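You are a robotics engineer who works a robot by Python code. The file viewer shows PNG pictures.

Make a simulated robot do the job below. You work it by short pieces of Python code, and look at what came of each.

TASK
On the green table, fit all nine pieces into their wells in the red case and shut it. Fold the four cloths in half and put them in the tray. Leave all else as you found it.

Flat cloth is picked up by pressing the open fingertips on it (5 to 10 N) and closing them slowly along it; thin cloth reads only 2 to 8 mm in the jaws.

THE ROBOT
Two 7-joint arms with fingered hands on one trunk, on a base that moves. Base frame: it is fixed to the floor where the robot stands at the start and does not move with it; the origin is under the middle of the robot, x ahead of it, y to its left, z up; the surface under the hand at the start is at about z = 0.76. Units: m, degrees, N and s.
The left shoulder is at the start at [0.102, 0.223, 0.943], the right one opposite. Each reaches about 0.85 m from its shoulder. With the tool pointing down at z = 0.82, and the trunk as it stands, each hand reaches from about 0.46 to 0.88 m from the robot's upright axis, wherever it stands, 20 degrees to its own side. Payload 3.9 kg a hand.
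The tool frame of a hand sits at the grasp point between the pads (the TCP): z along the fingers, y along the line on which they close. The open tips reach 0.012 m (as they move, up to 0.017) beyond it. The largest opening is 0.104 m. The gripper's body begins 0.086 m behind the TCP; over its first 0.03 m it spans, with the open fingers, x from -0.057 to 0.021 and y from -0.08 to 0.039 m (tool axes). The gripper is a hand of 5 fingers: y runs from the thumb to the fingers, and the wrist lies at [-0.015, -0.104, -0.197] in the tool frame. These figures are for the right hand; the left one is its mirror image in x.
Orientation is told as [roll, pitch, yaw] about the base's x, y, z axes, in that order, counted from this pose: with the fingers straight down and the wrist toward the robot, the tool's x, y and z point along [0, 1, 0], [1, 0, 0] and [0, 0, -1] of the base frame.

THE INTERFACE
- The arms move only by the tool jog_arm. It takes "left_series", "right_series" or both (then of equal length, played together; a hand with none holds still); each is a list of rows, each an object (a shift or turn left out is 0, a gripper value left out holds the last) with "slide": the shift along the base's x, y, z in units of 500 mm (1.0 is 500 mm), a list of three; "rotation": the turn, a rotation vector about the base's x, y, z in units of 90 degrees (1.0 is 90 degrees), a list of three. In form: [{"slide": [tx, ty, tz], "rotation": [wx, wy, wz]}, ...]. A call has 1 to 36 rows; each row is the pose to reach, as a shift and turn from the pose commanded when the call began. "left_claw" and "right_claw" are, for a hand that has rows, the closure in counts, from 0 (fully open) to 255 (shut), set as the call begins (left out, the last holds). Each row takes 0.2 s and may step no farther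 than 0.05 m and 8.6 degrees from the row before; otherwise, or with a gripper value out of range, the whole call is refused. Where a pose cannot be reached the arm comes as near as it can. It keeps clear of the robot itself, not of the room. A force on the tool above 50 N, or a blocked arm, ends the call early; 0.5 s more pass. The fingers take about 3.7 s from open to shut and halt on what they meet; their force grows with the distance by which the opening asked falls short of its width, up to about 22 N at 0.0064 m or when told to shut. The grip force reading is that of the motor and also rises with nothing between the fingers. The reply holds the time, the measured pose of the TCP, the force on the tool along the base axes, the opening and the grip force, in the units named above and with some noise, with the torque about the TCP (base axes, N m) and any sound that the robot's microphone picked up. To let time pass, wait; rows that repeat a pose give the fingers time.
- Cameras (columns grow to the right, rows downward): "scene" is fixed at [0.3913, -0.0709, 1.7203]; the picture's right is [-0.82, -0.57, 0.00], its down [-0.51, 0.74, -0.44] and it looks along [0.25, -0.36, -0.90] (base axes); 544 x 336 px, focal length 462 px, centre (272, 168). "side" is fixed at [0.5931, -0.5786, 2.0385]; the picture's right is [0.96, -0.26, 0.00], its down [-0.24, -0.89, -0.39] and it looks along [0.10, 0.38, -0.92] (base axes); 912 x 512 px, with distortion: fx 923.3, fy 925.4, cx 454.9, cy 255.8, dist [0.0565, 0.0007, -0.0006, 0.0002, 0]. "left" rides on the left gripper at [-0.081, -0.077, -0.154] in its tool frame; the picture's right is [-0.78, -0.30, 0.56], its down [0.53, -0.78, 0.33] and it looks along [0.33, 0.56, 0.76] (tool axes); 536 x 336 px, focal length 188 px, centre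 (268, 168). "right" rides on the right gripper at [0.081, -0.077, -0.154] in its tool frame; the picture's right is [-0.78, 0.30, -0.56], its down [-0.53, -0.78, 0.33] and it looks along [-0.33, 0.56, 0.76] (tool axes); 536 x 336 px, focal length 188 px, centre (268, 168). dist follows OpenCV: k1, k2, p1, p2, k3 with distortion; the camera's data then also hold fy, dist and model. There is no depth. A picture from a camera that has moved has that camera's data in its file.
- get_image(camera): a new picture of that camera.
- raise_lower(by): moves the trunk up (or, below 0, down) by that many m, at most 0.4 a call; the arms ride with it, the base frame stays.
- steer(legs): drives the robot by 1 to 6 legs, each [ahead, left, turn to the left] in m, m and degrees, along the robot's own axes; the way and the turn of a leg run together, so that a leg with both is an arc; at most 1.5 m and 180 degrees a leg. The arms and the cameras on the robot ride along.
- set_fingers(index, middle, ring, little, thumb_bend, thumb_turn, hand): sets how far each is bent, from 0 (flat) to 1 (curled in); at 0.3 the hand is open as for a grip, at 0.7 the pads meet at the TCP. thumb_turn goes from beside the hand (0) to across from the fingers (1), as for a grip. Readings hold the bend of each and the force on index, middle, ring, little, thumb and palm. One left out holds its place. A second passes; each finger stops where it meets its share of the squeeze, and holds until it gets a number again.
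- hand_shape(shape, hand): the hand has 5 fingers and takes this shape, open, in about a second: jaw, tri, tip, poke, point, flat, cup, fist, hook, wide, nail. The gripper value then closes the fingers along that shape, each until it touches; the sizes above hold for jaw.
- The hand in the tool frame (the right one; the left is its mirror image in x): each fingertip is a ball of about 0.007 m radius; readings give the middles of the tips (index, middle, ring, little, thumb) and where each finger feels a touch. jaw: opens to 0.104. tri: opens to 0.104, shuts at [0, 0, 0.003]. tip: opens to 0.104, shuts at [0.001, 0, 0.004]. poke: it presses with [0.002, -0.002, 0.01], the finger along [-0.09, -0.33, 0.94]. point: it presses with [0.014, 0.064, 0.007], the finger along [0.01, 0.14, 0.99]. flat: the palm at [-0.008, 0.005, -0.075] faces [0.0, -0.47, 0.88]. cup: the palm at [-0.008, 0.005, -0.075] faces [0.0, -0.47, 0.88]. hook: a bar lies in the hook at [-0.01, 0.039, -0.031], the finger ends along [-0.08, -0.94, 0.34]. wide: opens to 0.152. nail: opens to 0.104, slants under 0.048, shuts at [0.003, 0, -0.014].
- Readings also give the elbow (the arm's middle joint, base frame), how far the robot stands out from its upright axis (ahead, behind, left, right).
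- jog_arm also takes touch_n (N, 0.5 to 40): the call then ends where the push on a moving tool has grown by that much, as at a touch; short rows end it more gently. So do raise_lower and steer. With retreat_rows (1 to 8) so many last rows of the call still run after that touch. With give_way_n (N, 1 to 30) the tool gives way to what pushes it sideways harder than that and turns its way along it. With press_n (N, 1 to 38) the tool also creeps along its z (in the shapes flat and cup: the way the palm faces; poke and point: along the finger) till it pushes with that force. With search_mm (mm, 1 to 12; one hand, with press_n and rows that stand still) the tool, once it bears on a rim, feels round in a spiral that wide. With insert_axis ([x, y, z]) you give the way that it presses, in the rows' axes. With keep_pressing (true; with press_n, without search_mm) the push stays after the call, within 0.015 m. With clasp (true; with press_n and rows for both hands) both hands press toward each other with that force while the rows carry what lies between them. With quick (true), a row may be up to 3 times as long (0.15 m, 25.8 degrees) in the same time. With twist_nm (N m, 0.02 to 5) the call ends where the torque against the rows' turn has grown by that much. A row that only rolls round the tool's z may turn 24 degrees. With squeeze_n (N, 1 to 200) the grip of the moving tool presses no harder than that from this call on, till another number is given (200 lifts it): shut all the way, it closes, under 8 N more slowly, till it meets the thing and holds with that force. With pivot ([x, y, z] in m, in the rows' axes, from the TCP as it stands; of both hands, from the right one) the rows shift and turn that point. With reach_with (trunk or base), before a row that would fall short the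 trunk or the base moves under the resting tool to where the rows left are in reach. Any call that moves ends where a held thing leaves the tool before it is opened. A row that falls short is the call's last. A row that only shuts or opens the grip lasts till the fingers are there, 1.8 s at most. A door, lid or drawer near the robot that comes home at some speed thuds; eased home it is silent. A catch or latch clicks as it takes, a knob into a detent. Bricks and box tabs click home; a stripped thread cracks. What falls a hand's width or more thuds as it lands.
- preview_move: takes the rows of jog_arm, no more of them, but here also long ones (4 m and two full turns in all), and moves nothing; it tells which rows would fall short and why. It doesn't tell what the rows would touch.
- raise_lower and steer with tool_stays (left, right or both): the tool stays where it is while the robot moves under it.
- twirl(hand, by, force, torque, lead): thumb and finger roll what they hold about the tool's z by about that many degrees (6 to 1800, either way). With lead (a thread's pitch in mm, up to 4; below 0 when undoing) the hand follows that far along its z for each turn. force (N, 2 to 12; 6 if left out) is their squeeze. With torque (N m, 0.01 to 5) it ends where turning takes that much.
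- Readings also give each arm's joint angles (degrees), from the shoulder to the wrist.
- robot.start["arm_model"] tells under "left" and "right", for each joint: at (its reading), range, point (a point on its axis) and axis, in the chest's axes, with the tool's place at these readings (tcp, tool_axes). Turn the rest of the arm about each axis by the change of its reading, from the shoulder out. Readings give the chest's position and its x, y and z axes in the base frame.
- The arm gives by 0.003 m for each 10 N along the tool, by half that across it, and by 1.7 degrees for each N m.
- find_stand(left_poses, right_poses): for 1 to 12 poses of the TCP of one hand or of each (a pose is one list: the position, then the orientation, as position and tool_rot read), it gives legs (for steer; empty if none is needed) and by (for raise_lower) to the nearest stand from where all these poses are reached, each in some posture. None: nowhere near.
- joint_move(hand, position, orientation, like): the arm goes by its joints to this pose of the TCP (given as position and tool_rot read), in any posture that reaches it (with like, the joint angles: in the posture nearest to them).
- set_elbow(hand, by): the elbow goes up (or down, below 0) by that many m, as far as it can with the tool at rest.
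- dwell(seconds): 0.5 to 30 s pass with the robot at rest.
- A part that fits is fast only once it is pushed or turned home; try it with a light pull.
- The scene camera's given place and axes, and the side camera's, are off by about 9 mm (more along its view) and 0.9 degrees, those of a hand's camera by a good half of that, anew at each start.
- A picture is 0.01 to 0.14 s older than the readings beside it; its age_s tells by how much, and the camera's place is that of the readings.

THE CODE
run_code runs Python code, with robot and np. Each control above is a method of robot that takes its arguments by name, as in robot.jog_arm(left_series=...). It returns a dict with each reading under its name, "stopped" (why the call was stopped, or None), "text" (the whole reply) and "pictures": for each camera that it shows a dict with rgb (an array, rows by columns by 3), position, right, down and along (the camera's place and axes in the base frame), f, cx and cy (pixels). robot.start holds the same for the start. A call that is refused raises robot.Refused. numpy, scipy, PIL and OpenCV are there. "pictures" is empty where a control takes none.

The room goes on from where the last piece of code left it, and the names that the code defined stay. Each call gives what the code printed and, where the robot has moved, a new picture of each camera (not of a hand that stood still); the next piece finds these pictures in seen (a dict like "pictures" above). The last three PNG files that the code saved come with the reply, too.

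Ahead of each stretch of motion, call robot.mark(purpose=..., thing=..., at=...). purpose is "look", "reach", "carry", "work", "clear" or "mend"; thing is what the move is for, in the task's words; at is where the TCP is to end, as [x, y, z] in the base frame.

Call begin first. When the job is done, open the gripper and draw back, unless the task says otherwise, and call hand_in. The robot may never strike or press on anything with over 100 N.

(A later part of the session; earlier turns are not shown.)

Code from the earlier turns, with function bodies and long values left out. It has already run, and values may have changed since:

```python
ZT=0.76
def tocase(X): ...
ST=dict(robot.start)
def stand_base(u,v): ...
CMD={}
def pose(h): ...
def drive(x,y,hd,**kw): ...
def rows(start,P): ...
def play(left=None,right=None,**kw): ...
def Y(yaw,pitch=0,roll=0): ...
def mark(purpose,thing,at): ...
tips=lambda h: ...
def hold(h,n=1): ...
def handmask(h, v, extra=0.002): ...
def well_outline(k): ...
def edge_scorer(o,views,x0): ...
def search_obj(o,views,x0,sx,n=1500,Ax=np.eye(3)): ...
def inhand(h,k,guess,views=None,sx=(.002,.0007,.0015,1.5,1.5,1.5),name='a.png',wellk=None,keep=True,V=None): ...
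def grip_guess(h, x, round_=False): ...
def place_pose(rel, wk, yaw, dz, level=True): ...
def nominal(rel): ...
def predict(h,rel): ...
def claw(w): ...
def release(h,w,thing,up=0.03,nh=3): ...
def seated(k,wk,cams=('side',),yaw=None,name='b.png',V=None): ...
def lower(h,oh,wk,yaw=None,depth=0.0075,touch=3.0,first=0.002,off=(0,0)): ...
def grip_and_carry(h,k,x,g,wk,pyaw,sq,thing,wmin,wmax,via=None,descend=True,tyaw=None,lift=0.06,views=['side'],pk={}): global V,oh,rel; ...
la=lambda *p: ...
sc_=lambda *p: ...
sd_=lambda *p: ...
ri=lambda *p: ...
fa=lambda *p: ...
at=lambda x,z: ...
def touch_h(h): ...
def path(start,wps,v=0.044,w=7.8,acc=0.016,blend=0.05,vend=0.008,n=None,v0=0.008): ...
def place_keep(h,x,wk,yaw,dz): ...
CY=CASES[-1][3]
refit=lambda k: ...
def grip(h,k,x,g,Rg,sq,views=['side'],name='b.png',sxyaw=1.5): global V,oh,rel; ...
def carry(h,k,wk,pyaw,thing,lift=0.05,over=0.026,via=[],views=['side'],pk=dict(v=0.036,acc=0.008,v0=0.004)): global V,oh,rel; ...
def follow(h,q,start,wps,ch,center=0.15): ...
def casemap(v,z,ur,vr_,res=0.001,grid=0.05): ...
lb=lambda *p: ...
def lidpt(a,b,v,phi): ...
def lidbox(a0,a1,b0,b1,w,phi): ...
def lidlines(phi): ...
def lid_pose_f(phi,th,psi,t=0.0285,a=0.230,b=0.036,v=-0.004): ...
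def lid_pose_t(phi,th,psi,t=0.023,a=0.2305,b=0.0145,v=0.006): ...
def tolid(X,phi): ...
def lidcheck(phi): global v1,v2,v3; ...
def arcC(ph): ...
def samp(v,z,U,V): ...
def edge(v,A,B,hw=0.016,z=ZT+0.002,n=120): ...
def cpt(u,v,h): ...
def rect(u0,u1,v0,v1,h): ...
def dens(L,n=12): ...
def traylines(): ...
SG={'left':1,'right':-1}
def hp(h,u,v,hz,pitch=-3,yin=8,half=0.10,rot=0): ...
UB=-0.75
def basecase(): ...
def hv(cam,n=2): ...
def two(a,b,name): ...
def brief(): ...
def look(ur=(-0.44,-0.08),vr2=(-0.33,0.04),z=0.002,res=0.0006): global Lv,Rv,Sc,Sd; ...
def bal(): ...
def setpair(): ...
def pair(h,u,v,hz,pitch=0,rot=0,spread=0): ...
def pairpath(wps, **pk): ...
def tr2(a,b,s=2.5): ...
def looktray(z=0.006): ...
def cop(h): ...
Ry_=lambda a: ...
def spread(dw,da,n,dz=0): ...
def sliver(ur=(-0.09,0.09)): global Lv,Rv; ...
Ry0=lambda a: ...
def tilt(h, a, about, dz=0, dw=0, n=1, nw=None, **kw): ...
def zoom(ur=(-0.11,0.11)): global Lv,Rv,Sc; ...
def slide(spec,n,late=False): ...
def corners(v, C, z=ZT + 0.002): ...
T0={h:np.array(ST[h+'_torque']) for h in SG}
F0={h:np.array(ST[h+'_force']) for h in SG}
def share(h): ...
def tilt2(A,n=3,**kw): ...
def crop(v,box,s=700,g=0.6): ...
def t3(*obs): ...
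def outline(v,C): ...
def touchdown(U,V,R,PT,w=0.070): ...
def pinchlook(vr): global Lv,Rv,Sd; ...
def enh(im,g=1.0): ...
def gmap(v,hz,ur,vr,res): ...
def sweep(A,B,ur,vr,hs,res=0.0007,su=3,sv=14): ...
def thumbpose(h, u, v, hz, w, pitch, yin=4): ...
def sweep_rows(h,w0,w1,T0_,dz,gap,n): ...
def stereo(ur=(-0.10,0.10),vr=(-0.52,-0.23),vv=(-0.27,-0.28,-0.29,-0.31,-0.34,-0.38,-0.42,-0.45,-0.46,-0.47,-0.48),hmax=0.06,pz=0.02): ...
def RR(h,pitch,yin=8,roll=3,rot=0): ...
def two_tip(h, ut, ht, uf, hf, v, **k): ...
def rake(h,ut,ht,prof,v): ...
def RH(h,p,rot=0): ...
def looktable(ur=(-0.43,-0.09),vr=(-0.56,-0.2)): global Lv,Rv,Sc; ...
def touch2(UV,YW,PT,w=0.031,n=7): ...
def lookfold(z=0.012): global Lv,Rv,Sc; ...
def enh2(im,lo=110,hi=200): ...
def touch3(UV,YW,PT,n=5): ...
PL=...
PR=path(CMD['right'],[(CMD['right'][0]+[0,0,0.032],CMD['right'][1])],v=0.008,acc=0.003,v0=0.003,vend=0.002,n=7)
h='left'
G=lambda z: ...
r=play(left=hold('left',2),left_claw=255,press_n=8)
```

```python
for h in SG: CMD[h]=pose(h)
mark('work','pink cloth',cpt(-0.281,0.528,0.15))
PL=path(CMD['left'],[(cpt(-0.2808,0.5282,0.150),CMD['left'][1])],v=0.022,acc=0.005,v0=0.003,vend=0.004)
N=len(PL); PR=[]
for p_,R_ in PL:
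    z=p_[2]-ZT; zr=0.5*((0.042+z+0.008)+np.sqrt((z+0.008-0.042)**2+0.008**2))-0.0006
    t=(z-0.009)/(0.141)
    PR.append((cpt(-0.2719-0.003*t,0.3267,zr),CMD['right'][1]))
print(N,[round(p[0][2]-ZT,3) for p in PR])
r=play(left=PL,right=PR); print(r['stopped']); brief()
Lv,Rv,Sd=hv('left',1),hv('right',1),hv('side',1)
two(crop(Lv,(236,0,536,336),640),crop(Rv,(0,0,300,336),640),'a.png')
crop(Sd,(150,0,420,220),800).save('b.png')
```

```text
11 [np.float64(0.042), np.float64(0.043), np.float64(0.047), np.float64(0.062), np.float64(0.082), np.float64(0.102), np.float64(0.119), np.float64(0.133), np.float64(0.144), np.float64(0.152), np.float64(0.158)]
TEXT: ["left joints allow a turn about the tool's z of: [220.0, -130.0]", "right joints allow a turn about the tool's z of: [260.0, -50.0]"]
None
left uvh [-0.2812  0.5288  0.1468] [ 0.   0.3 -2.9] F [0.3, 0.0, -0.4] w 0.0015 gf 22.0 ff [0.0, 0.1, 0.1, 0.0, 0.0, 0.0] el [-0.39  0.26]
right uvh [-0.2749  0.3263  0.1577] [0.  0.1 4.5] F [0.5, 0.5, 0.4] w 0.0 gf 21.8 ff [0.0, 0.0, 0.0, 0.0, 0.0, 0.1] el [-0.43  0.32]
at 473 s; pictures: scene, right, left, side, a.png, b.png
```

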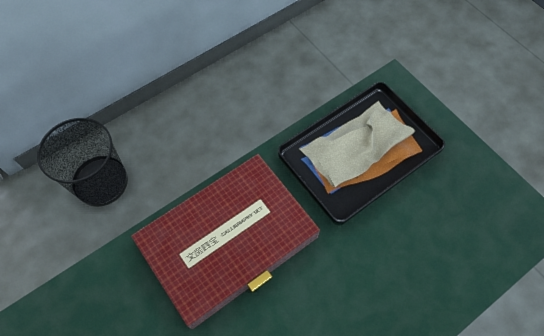

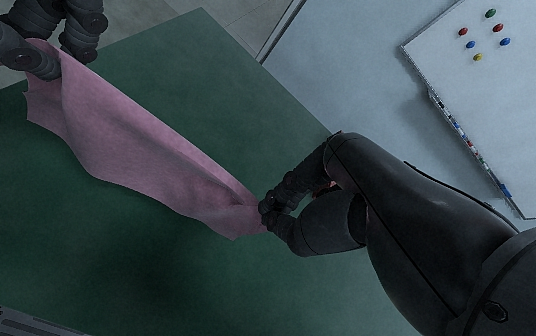

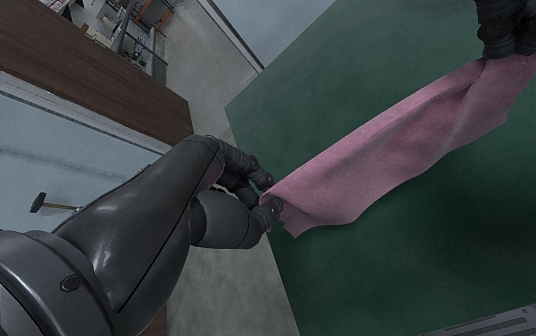

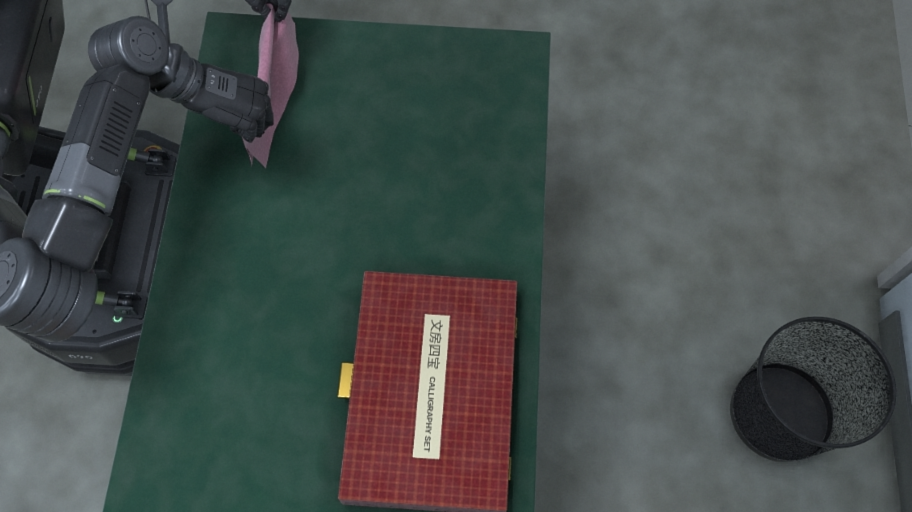

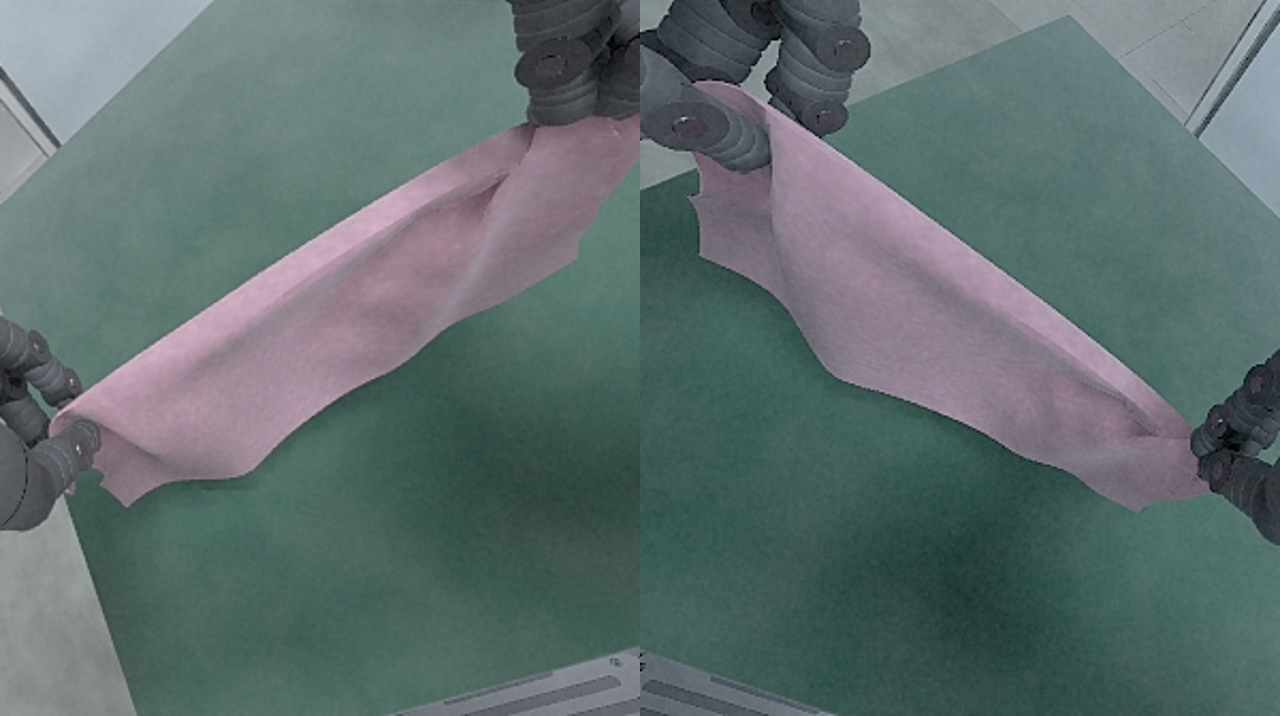

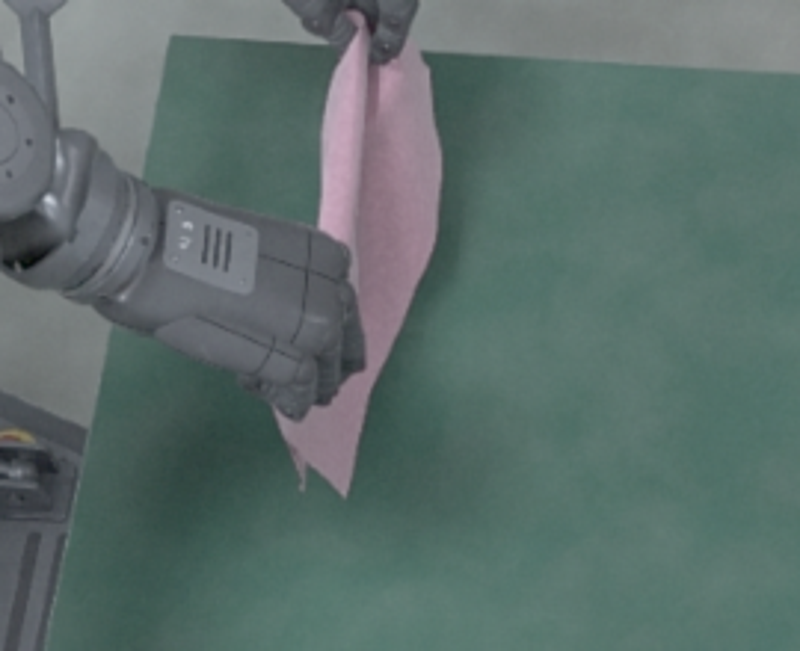

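```python
mark('carry','pink cloth',cpt(-0.281,-0.275,0.15))
xy=stand_base(UB,-0.373); drive(xy[0],xy[1],CY)
for h in SG: CMD[h]=pose(h)
print(basecase()); brief(); S1=setpair()
Lv,Rv,Sd,Sc=hv('left',1),hv('right',1),hv('side',1),hv('scene',2)
two(crop(Lv,(236,0,536,336),640),crop(Rv,(0,0,300,336),640),'a.png')
crop(Sc,(250,60,544,336),900).save('b.png')
```

```text
(np.float64(-0.7528888580074005), np.float64(-0.3770544903175677), np.float64(-0.4888462207688349))
left uvh [-0.2809 -0.2869  0.1465] [ 0.1  0.3 -3.5] F [0.1, 0.1, -0.4] w 0.0015 gf 21.9 ff [0.1, 0.1, 0.0, 0.0, 0.1, 0.0] el [-0.39  0.26]
right uvh [-0.2769 -0.4894  0.1574] [0.  0.1 3.9] F [0.1, 0.5, 0.4] w 0.0 gf 22.4 ff [0.1, 0.1, 0.0, 0.0, 0.1, 0.0] el [-0.44  0.32]
pair at [-0.2818 -0.3898  0.1509] rot -0.7 span 0.199
at 478 s; pictures: scene, right, left, side, a.png, b.png
```

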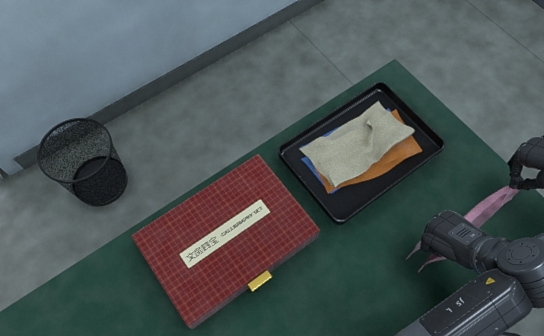

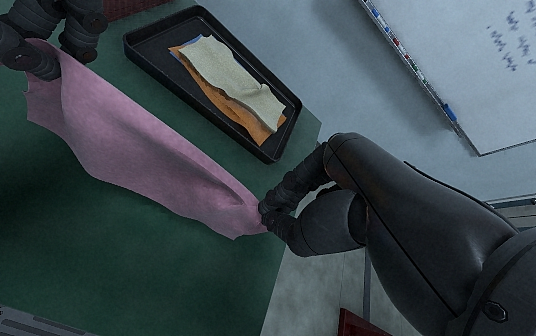

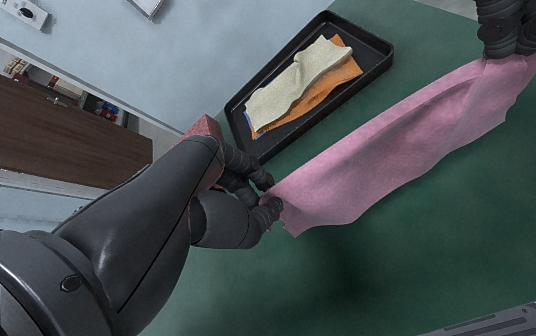

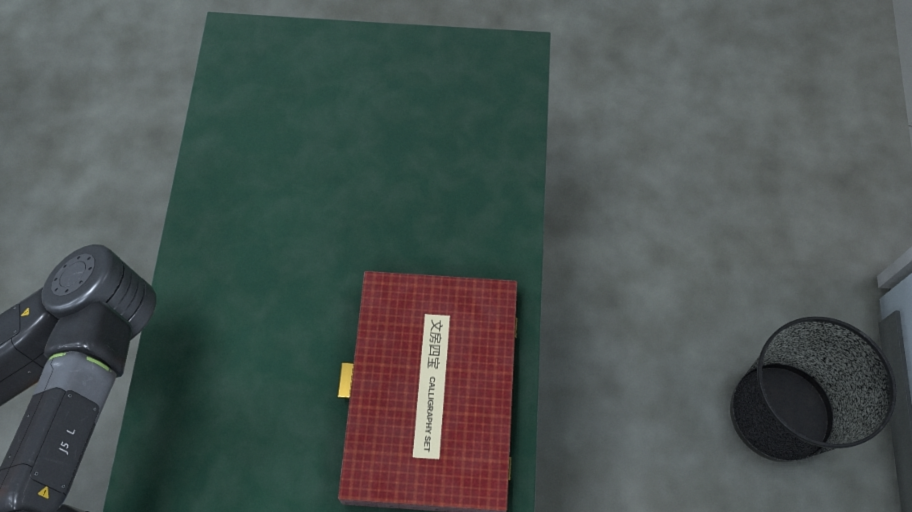

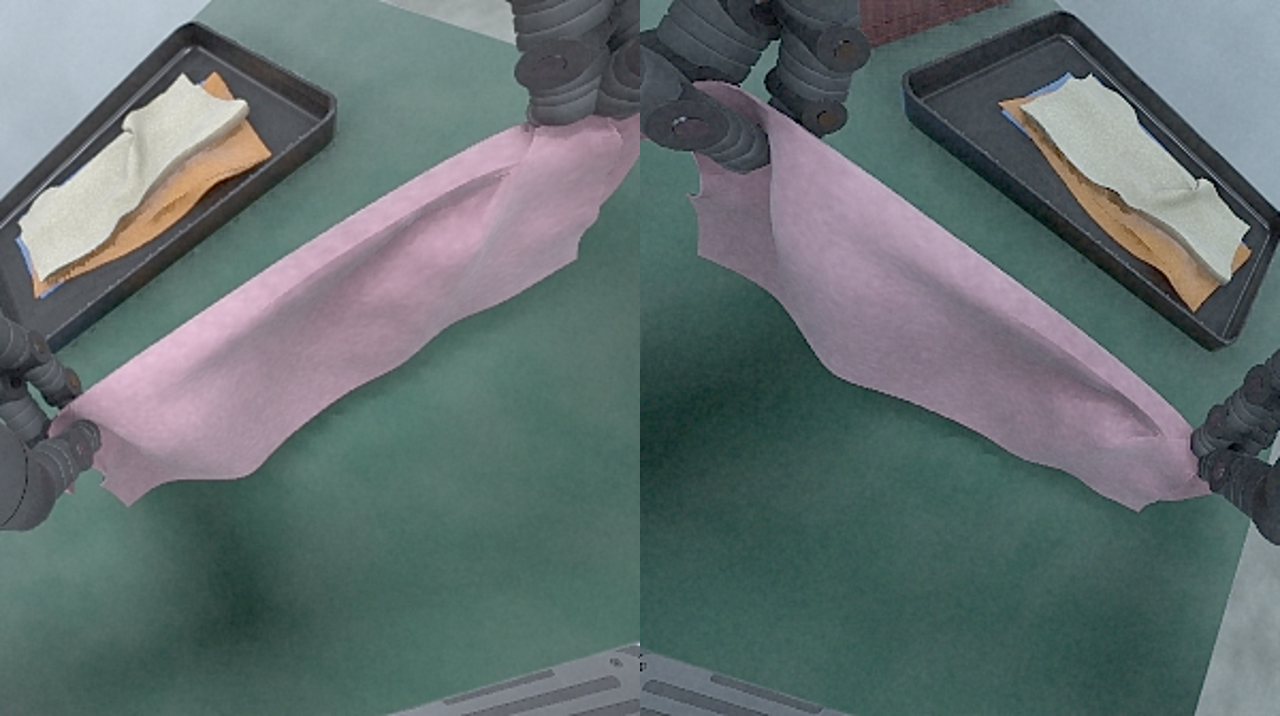

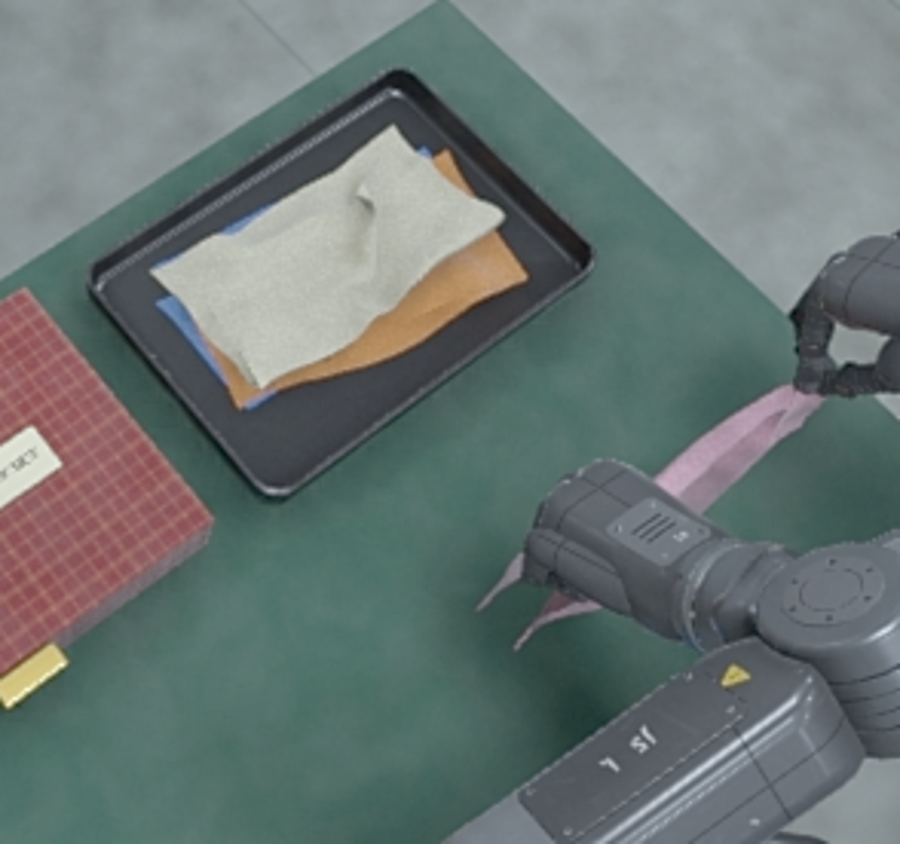

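```python
VT=-0.373; rr=0
WP=[S1,(-0.195,VT,0.112,2,rr,0.03),(-0.13,VT,0.076,5,rr,0.03),(-0.04,VT,0.072,6,rr,0.03),(0.012,VT,0.056,8,rr)]
PP,SS=pairpath(WP+[(0.03,VT,0.045,8,rr),(0.05,VT,0.048,8,rr)],v=0.022,acc=0.006,v0=0.004,vend=0.004)
print(len(SS))
pv=robot.preview_move(**{h+'_series':rows(CMD[h],PP[h]) for h in SG}); print(pv['text'])
Lv,Rv,Sc=hv('left',4),hv('right',4),hv('scene',3)
stereo(ur=(-0.10,0.10),vr=(-0.53,-0.22),hmax=0.05)
```

```text
20
right hand would fall short: row 19, 20 (row 19: joint 7 at its end (1 is at the shoulder); short by 0.011 m and 0.0 degrees; the last pose is in reach with the trunk moved by -0.05 m; with reach_with the robot looks for a place from which the rows are in reach)
left fingertips at the last pose, as now bent (base frame): [[0.616, -0.546, 0.8], [0.602, -0.521, 0.809], [0.622, -0.513, 0.871], [0.626, -0.501, 0.875], [0.605, -0.542, 0.806]]
right fingertips at the last pose, as now bent (base frame): [[0.547, -0.718, 0.813], [0.542, -0.736, 0.812], [0.546, -0.754, 0.88], [0.542, -0.765, 0.886], [0.539, -0.724, 0.814]]
u      (-0.27, -0.28, -0.29, -0.31, -0.34, -0.38, -0.42, -0.45, -0.46, -0.47, -0.48)
 0.085  30(0.6)   9(0.6)  10(0.6)   4(0.8)   7(0.7)  20(0.8)    -        -        -        -        -    
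 0.080   3(0.7)  13(0.7)  13(0.7)   7(0.8)  11(0.7)  21(0.9)    -       9(0.5)    -        -       3(0.5)
 0.075   4(0.8)  17(0.7)  16(0.7)  10(0.8)  14(0.8)  23(0.8)    -      13(0.6)  12(0.5)   8(0.5)   5(0.6)
 0.070   7(0.9)  20(0.7)  20(0.8)  13(0.7)  17(0.8)  24(0.8)    -      16(0.7)  16(0.5)   9(0.5)   7(0.6)
 0.065   9(0.9)  23(0.7)  23(0.8)  21(0.7)  20(0.8)  25(0.7)    -      20(0.7)  20(0.5)  12(0.5)  10(0.6)
 0.060  10(0.9)  12(0.7)  26(0.8)  25(0.7)  24(0.8)  37(0.5)  25(0.5)  23(0.7)  24(0.6)  13(0.5)   4(0.6)
 0.055  12(0.8)  12(0.7)  29(0.7)  17(0.6)  27(0.7)  39(0.8)  28(0.6)  27(0.7)  27(0.6)  11(0.5)   6(0.7)
 0.050  15(0.8)  15(0.7)  32(0.7)  20(0.6)  31(0.6)  40(0.8)  29(0.7)  30(0.8)  15(0.7)   9(0.6)   5(0.8)
 0.045  18(0.8)  18(0.7)  36(0.6)  35(0.6)  21(0.6)  42(0.8)  32(0.7)  34(0.8)  17(0.7)  12(0.7)   7(0.8)
 0.040  22(0.7)  21(0.7)  20(0.6)  22(0.7)  24(0.7)  43(0.7)  35(0.8)  37(0.8)  16(0.8)  15(0.7)  10(0.8)
 0.035  16(0.7)  24(0.7)  23(0.7)  24(0.8)  26(0.7)  23(0.8)  38(0.9)  40(0.8)  20(0.8)  18(0.7)  12(0.7)
 0.030  12(0.7)  27(0.6)  25(0.8)  26(0.8)  17(0.8)  26(0.8)  41(0.9)  44(0.8)  22(0.6)  11(0.6)  11(0.7)
 0.025  16(0.7)  17(0.7)  29(0.7)  19(0.8)  19(0.8)  19(0.8)  45(0.8)  11(0.7)  14(0.7)  14(0.7)  13(0.8)
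 0.020  14(0.8)  20(0.8)  20(0.8)  21(0.8)  19(0.9)  21(0.8)  15(0.8)  15(0.8)  16(0.8)  16(0.8)  10(0.8)
 0.015  15(0.8)  17(0.8)  25(0.8)  24(0.8)  17(0.9)  15(0.9)  24(0.8)  17(0.8)  19(0.7)  12(0.7)  12(0.8)
 0.010  12(0.8)  20(0.7)  20(0.6)  12(0.7)  19(0.8)  17(0.9)  27(0.9)  15(0.8)  14(0.8)  14(0.7)   8(0.8)
 0.005  15(0.8)  15(0.7)  14(0.7)  14(0.8)  14(0.8)  17(0.8)  31(0.9)  13(0.8)  13(0.8)  12(0.8)  11(0.8)
-0.000  14(0.8)  17(0.7)  17(0.8)  15(0.8)  17(0.7)  19(0.8)  34(0.8)  15(0.8)  15(0.8)  15(0.8)  13(0.8)
-0.005  16(0.8)  18(0.6)  20(0.7)  17(0.8)  15(0.5)  14(0.8)   8(0.8)  17(0.8)  17(0.8)  17(0.7)  11(0.7)
-0.010  18(0.7)  14(0.6)  12(0.6)   9(0.6)  11(0.6)  18(0.8)  12(0.8)  13(0.6)  14(0.7)  14(0.7)  13(0.8)
-0.015  20(0.6)  17(0.6)  16(0.7)  11(0.6)  14(0.7)  21(0.8)  14(0.7)  16(0.6)  16(0.6)  16(0.6)  16(0.7)
-0.020  18(0.7)  19(0.7)  18(0.7)   7(0.7)  17(0.7)  24(0.7)  27(0.5)    -        -      14(0.5)  14(0.7)
-0.025  19(0.7)  20(0.7)  21(0.7)  10(0.8)  10(0.8)  13(0.8)  30(0.5)    -        -      18(0.5)  17(0.7)
-0.030  22(0.8)  23(0.8)  23(0.7)  13(0.8)  12(0.8)  17(0.8)    -      18(0.5)  18(0.5)  22(0.6)  21(0.7)
-0.035  19(0.8)  25(0.7)   6(0.7)  17(0.7)  12(0.8)  20(0.7)    -      21(0.5)  22(0.6)  26(0.5)  24(0.6)
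-0.040  23(0.8)  22(0.6)  11(0.7)  10(0.6)  15(0.8)  13(0.6)    -      11(0.5)  25(0.6)  25(0.5)  25(0.6)
-0.045  26(0.6)  27(0.6)  17(0.7)  18(0.6)  16(0.7)  18(0.7)    -      15(0.6)  31(0.5)  28(0.5)  28(0.6)
-0.050  -4(0.6)  -4(0.7)  -4(0.7)  -4(0.7)  18(0.7)  21(0.7)    -      18(0.6)    -        -       2(0.7)
-0.055   2(0.6)   1(0.7)  -3(0.8)  -4(0.7)  22(0.7)  26(0.8)  21(0.5)  20(0.5)    -       6(0.5)   6(0.8)
-0.060   8(0.7)   8(0.8)   8(0.8)  -3(0.7)  25(0.7)  30(0.8)  17(0.6)    -        -       9(0.6)   7(0.9)
-0.065  12(0.6)  12(0.7)  11(0.8)   1(0.7)   2(0.7)  35(0.8)  21(0.7)  11(0.6)  11(0.6)  10(0.7)   8(0.9)
-0.070   3(0.6)  16(0.6)  15(0.7)   5(0.8)   6(0.7)  39(0.7)  20(0.7)  15(0.7)  14(0.7)  13(0.7)  10(0.9)
-0.075   7(0.6)    -      19(0.6)   9(0.7)   6(0.8)  44(0.5)   1(0.5)  -4(0.8)  -4(0.7)   7(0.7)   7(0.9)
-0.080  12(0.5)    -        -      15(0.6)  10(0.8)   8(0.6)   5(0.7)   4(0.8)  -4(0.8)   9(0.7)   9(0.8)
-0.085    -        -        -        -      12(0.7)  13(0.6)   9(0.7)   8(0.9)   8(0.8)  -1(0.7)   6(0.7)
-0.090    -        -        -        -      15(0.6)    -      12(0.6)  11(0.9)  11(0.8)   3(0.6)   3(0.7)
-0.095    -        -        -        -        -        -      19(0.5)  14(0.8)  13(0.7)   8(0.7)   9(0.7)
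at 478 s; pictures: scene, side, b.png, a.png, c.png
```

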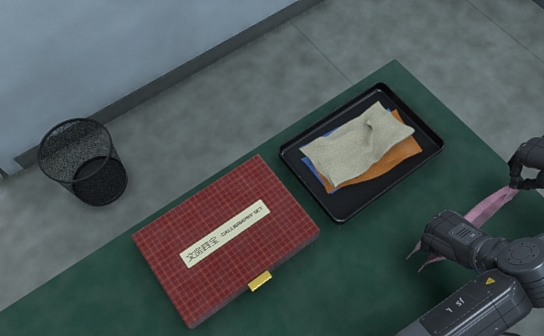

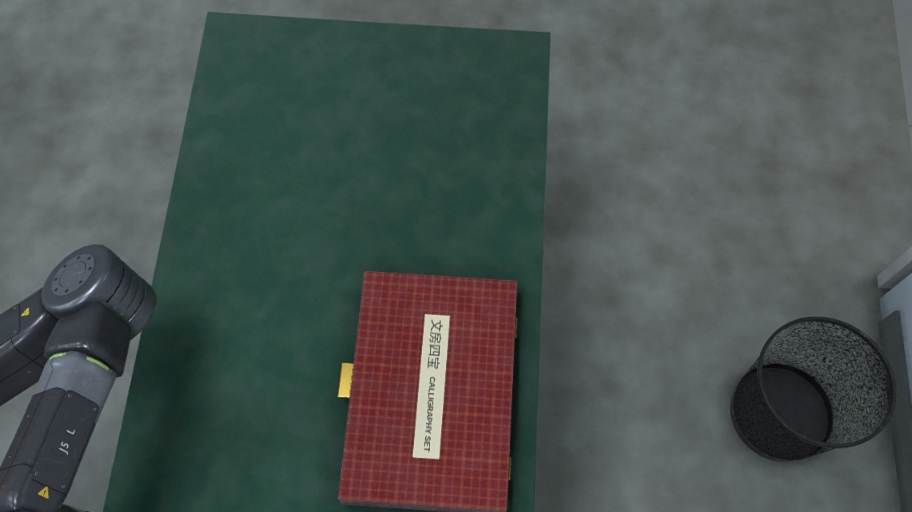

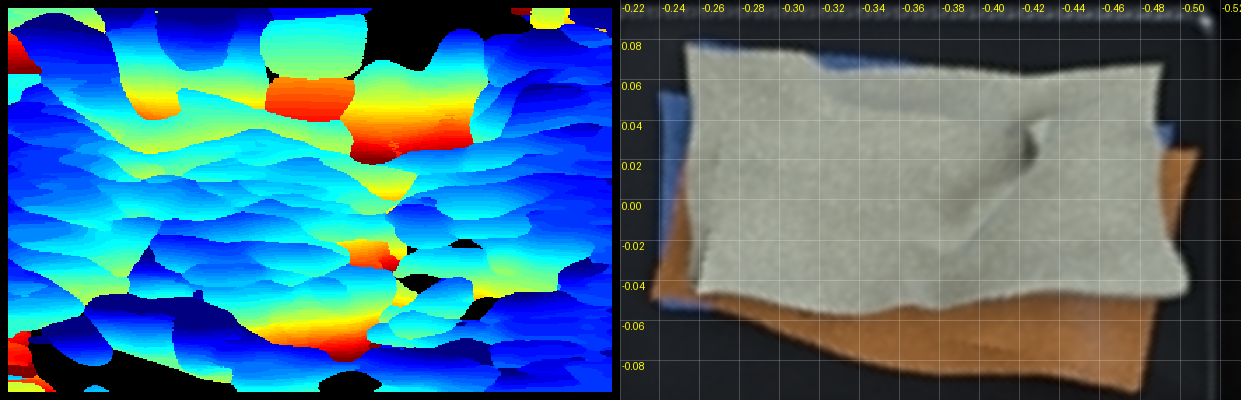

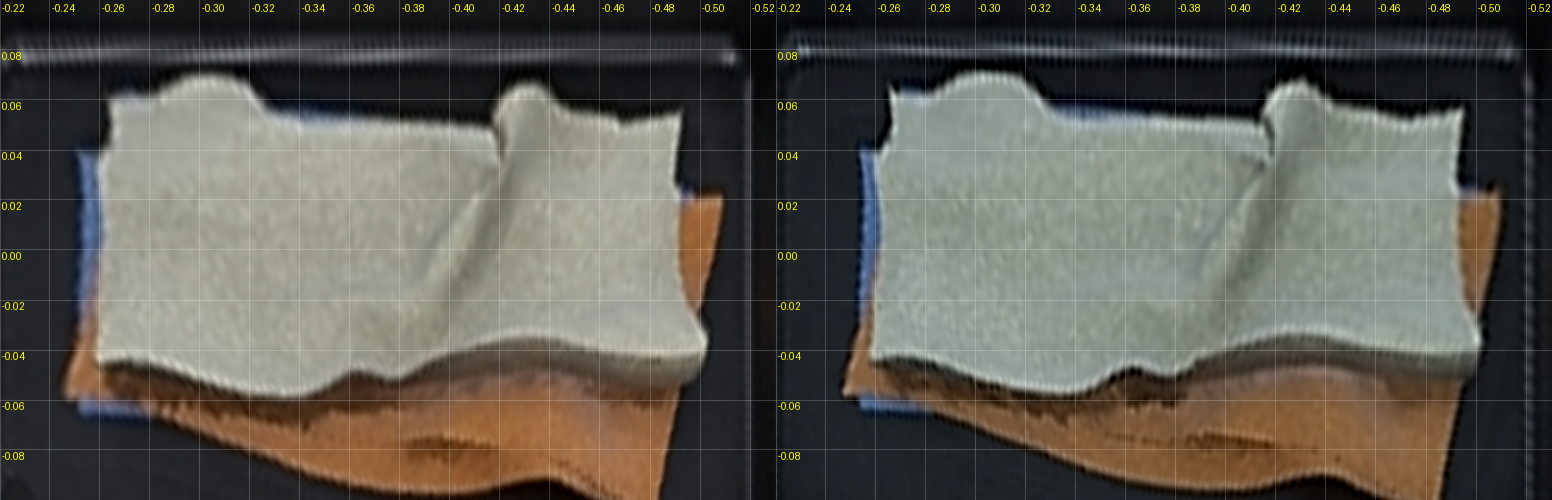

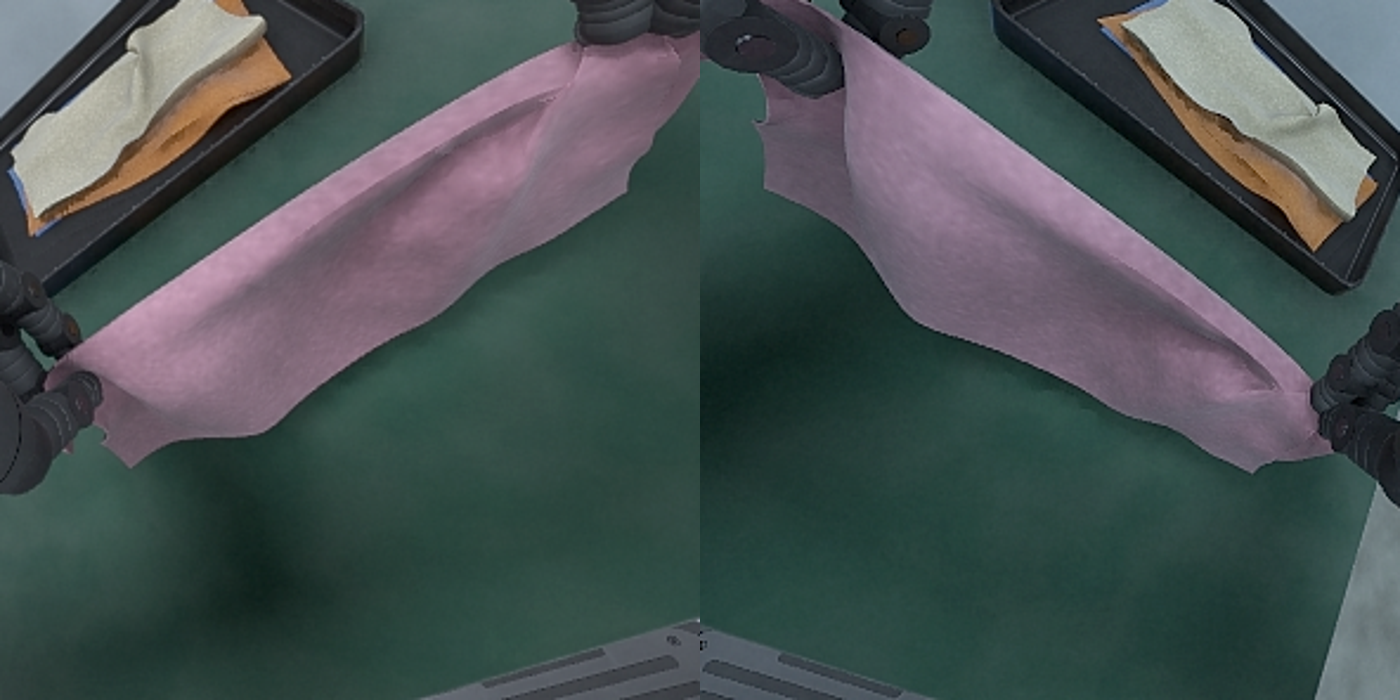

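```python
WP=[S1,(-0.195,VT,0.112,2,rr,0.03),(-0.13,VT,0.076,5,rr,0.03),(-0.04,VT,0.072,6,rr,0.03),(0.012,VT,0.054,7,rr)]
PP,SS=pairpath(WP,v=0.022,acc=0.006,v0=0.004,vend=0.004)
mark('carry','pink cloth',PP['left'][-1][0])
r=play(**PP); print(r['stopped']); brief()
lookfold(0.015)
```

```text
TEXT: ["left joints allow a turn about the tool's z of: [40.0, -40.0]", "right joints allow a turn about the tool's z of: [40.0, -10.0]"]
None
left uvh [ 0.011  -0.2703  0.0501] [-0.4  7.1 -2.9] F [0.2, 0.2, -0.2] w 0.0015 gf 22.0 ff [0.0, 0.0, 0.0, 0.0, 0.0, 0.0] el [-0.33  0.2 ]
right uvh [ 0.0185 -0.4721  0.0594] [0.8 7.1 4.8] F [0.3, 0.4, 0.7] w 0.0 gf 22.0 ff [0.0, 0.1, 0.0, 0.0, 0.1, 0.1] el [-0.33  0.24]
at 482 s; pictures: scene, right, left, side, a.png, b.png, c.png
```

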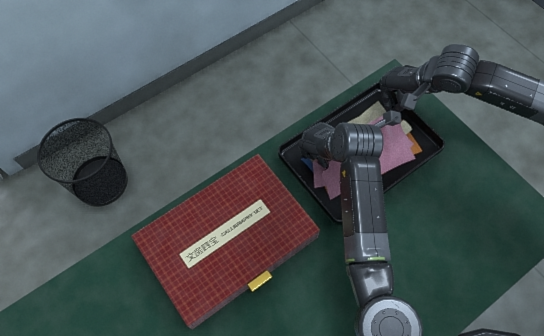

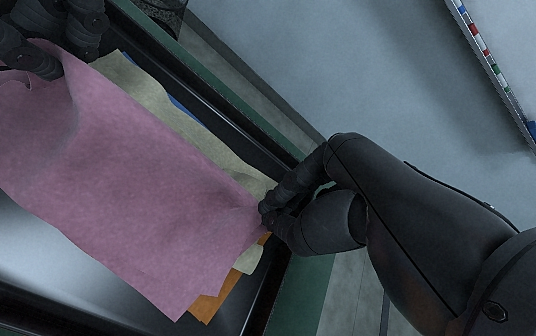

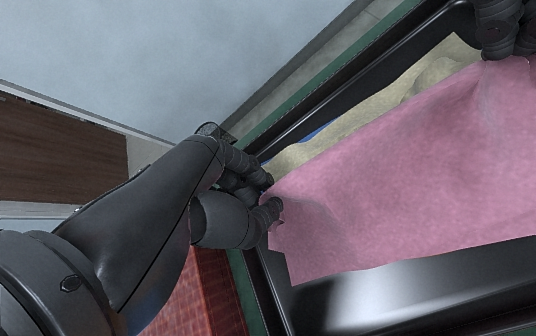

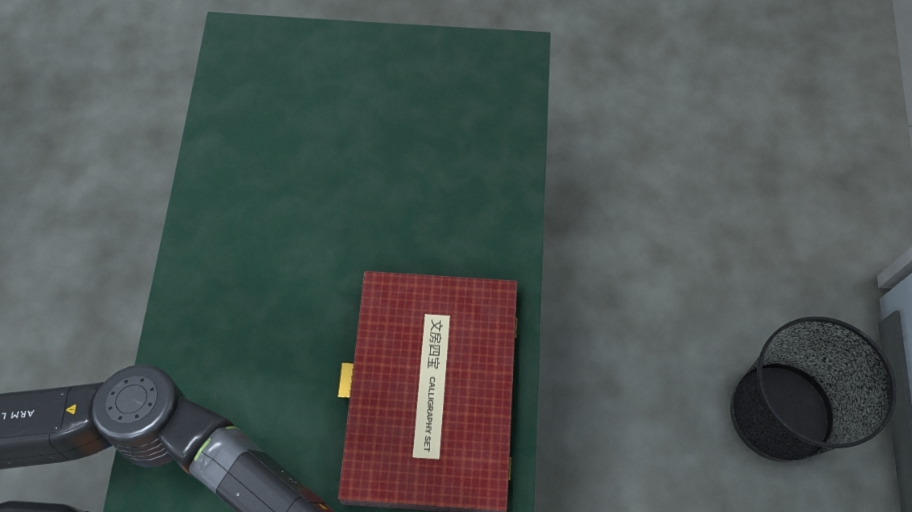

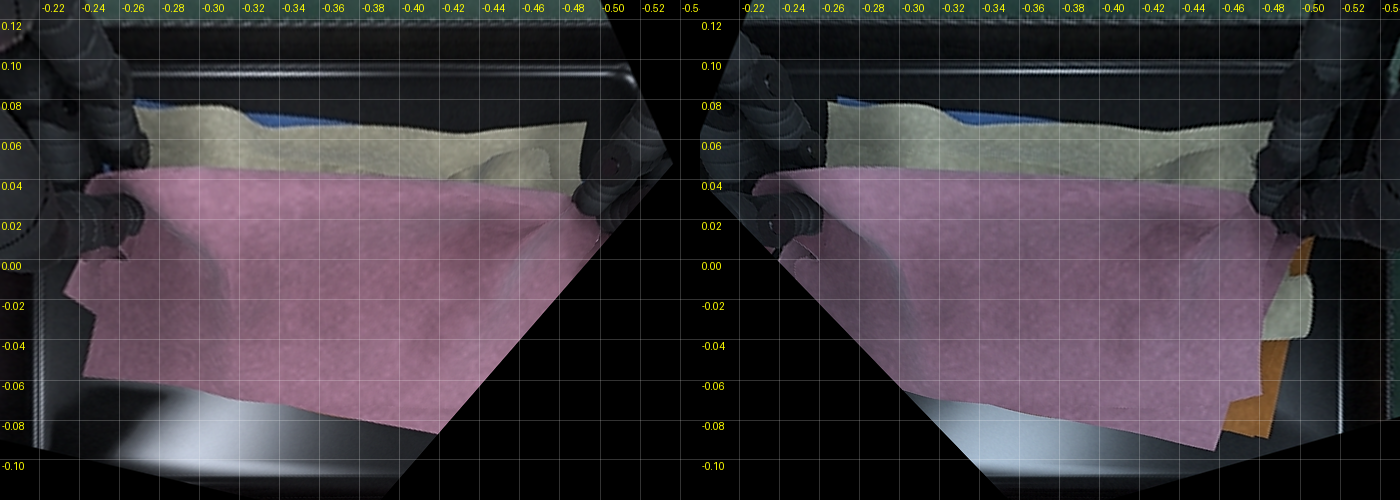

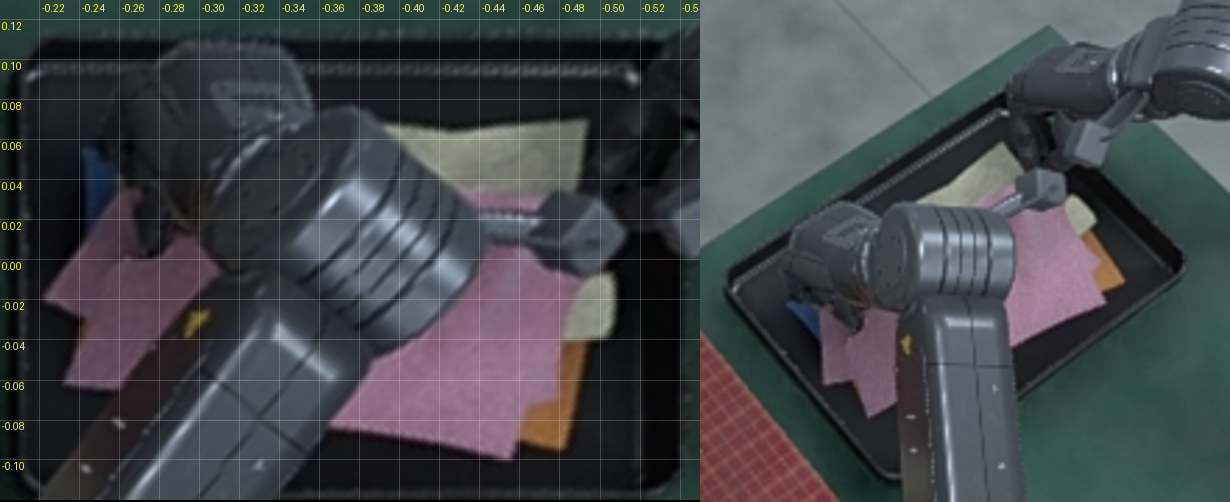

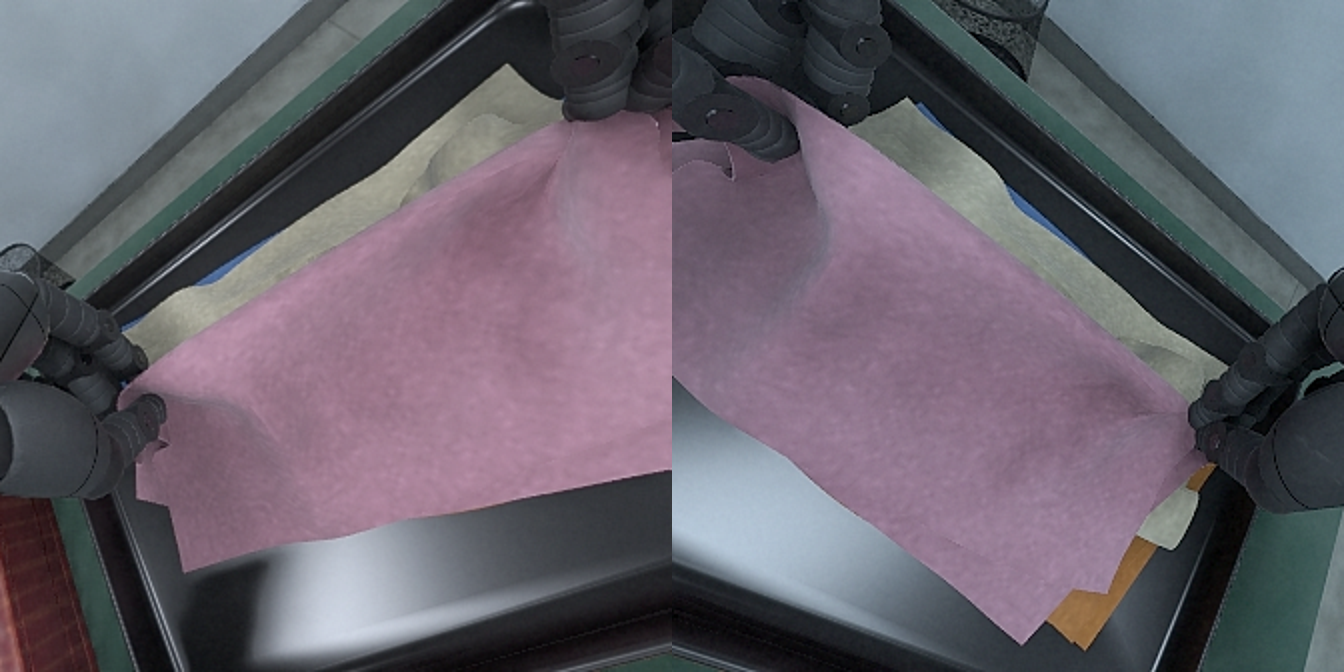

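```python
Lv,Rv,Sc=hv('left',4),hv('right',4),hv('scene',6)
two(crop(Lv,(230,150,400,320),700,0.8),crop(Rv,(110,160,286,336),700,0.8),'a.png')
two(crop(Sc,(290,130,370,210),700,0.8),crop(Sc,(360,90,440,170),700,0.8),'b.png')
two(crop(Rv,(0,20,130,150),700,0.8),crop(Lv,(406,20,536,150),700,0.8),'c.png')
for V in (Lv,Rv,Sc): print(np.round(tocase(np.array(V['p']['position']))+[0,0,0.018],3))
```

```text
[-0.051 -0.348  0.212]
[-0.045 -0.399  0.223]
[-0.308  0.095  0.959]
at 482 s; pictures: a.png, b.png, c.png
```

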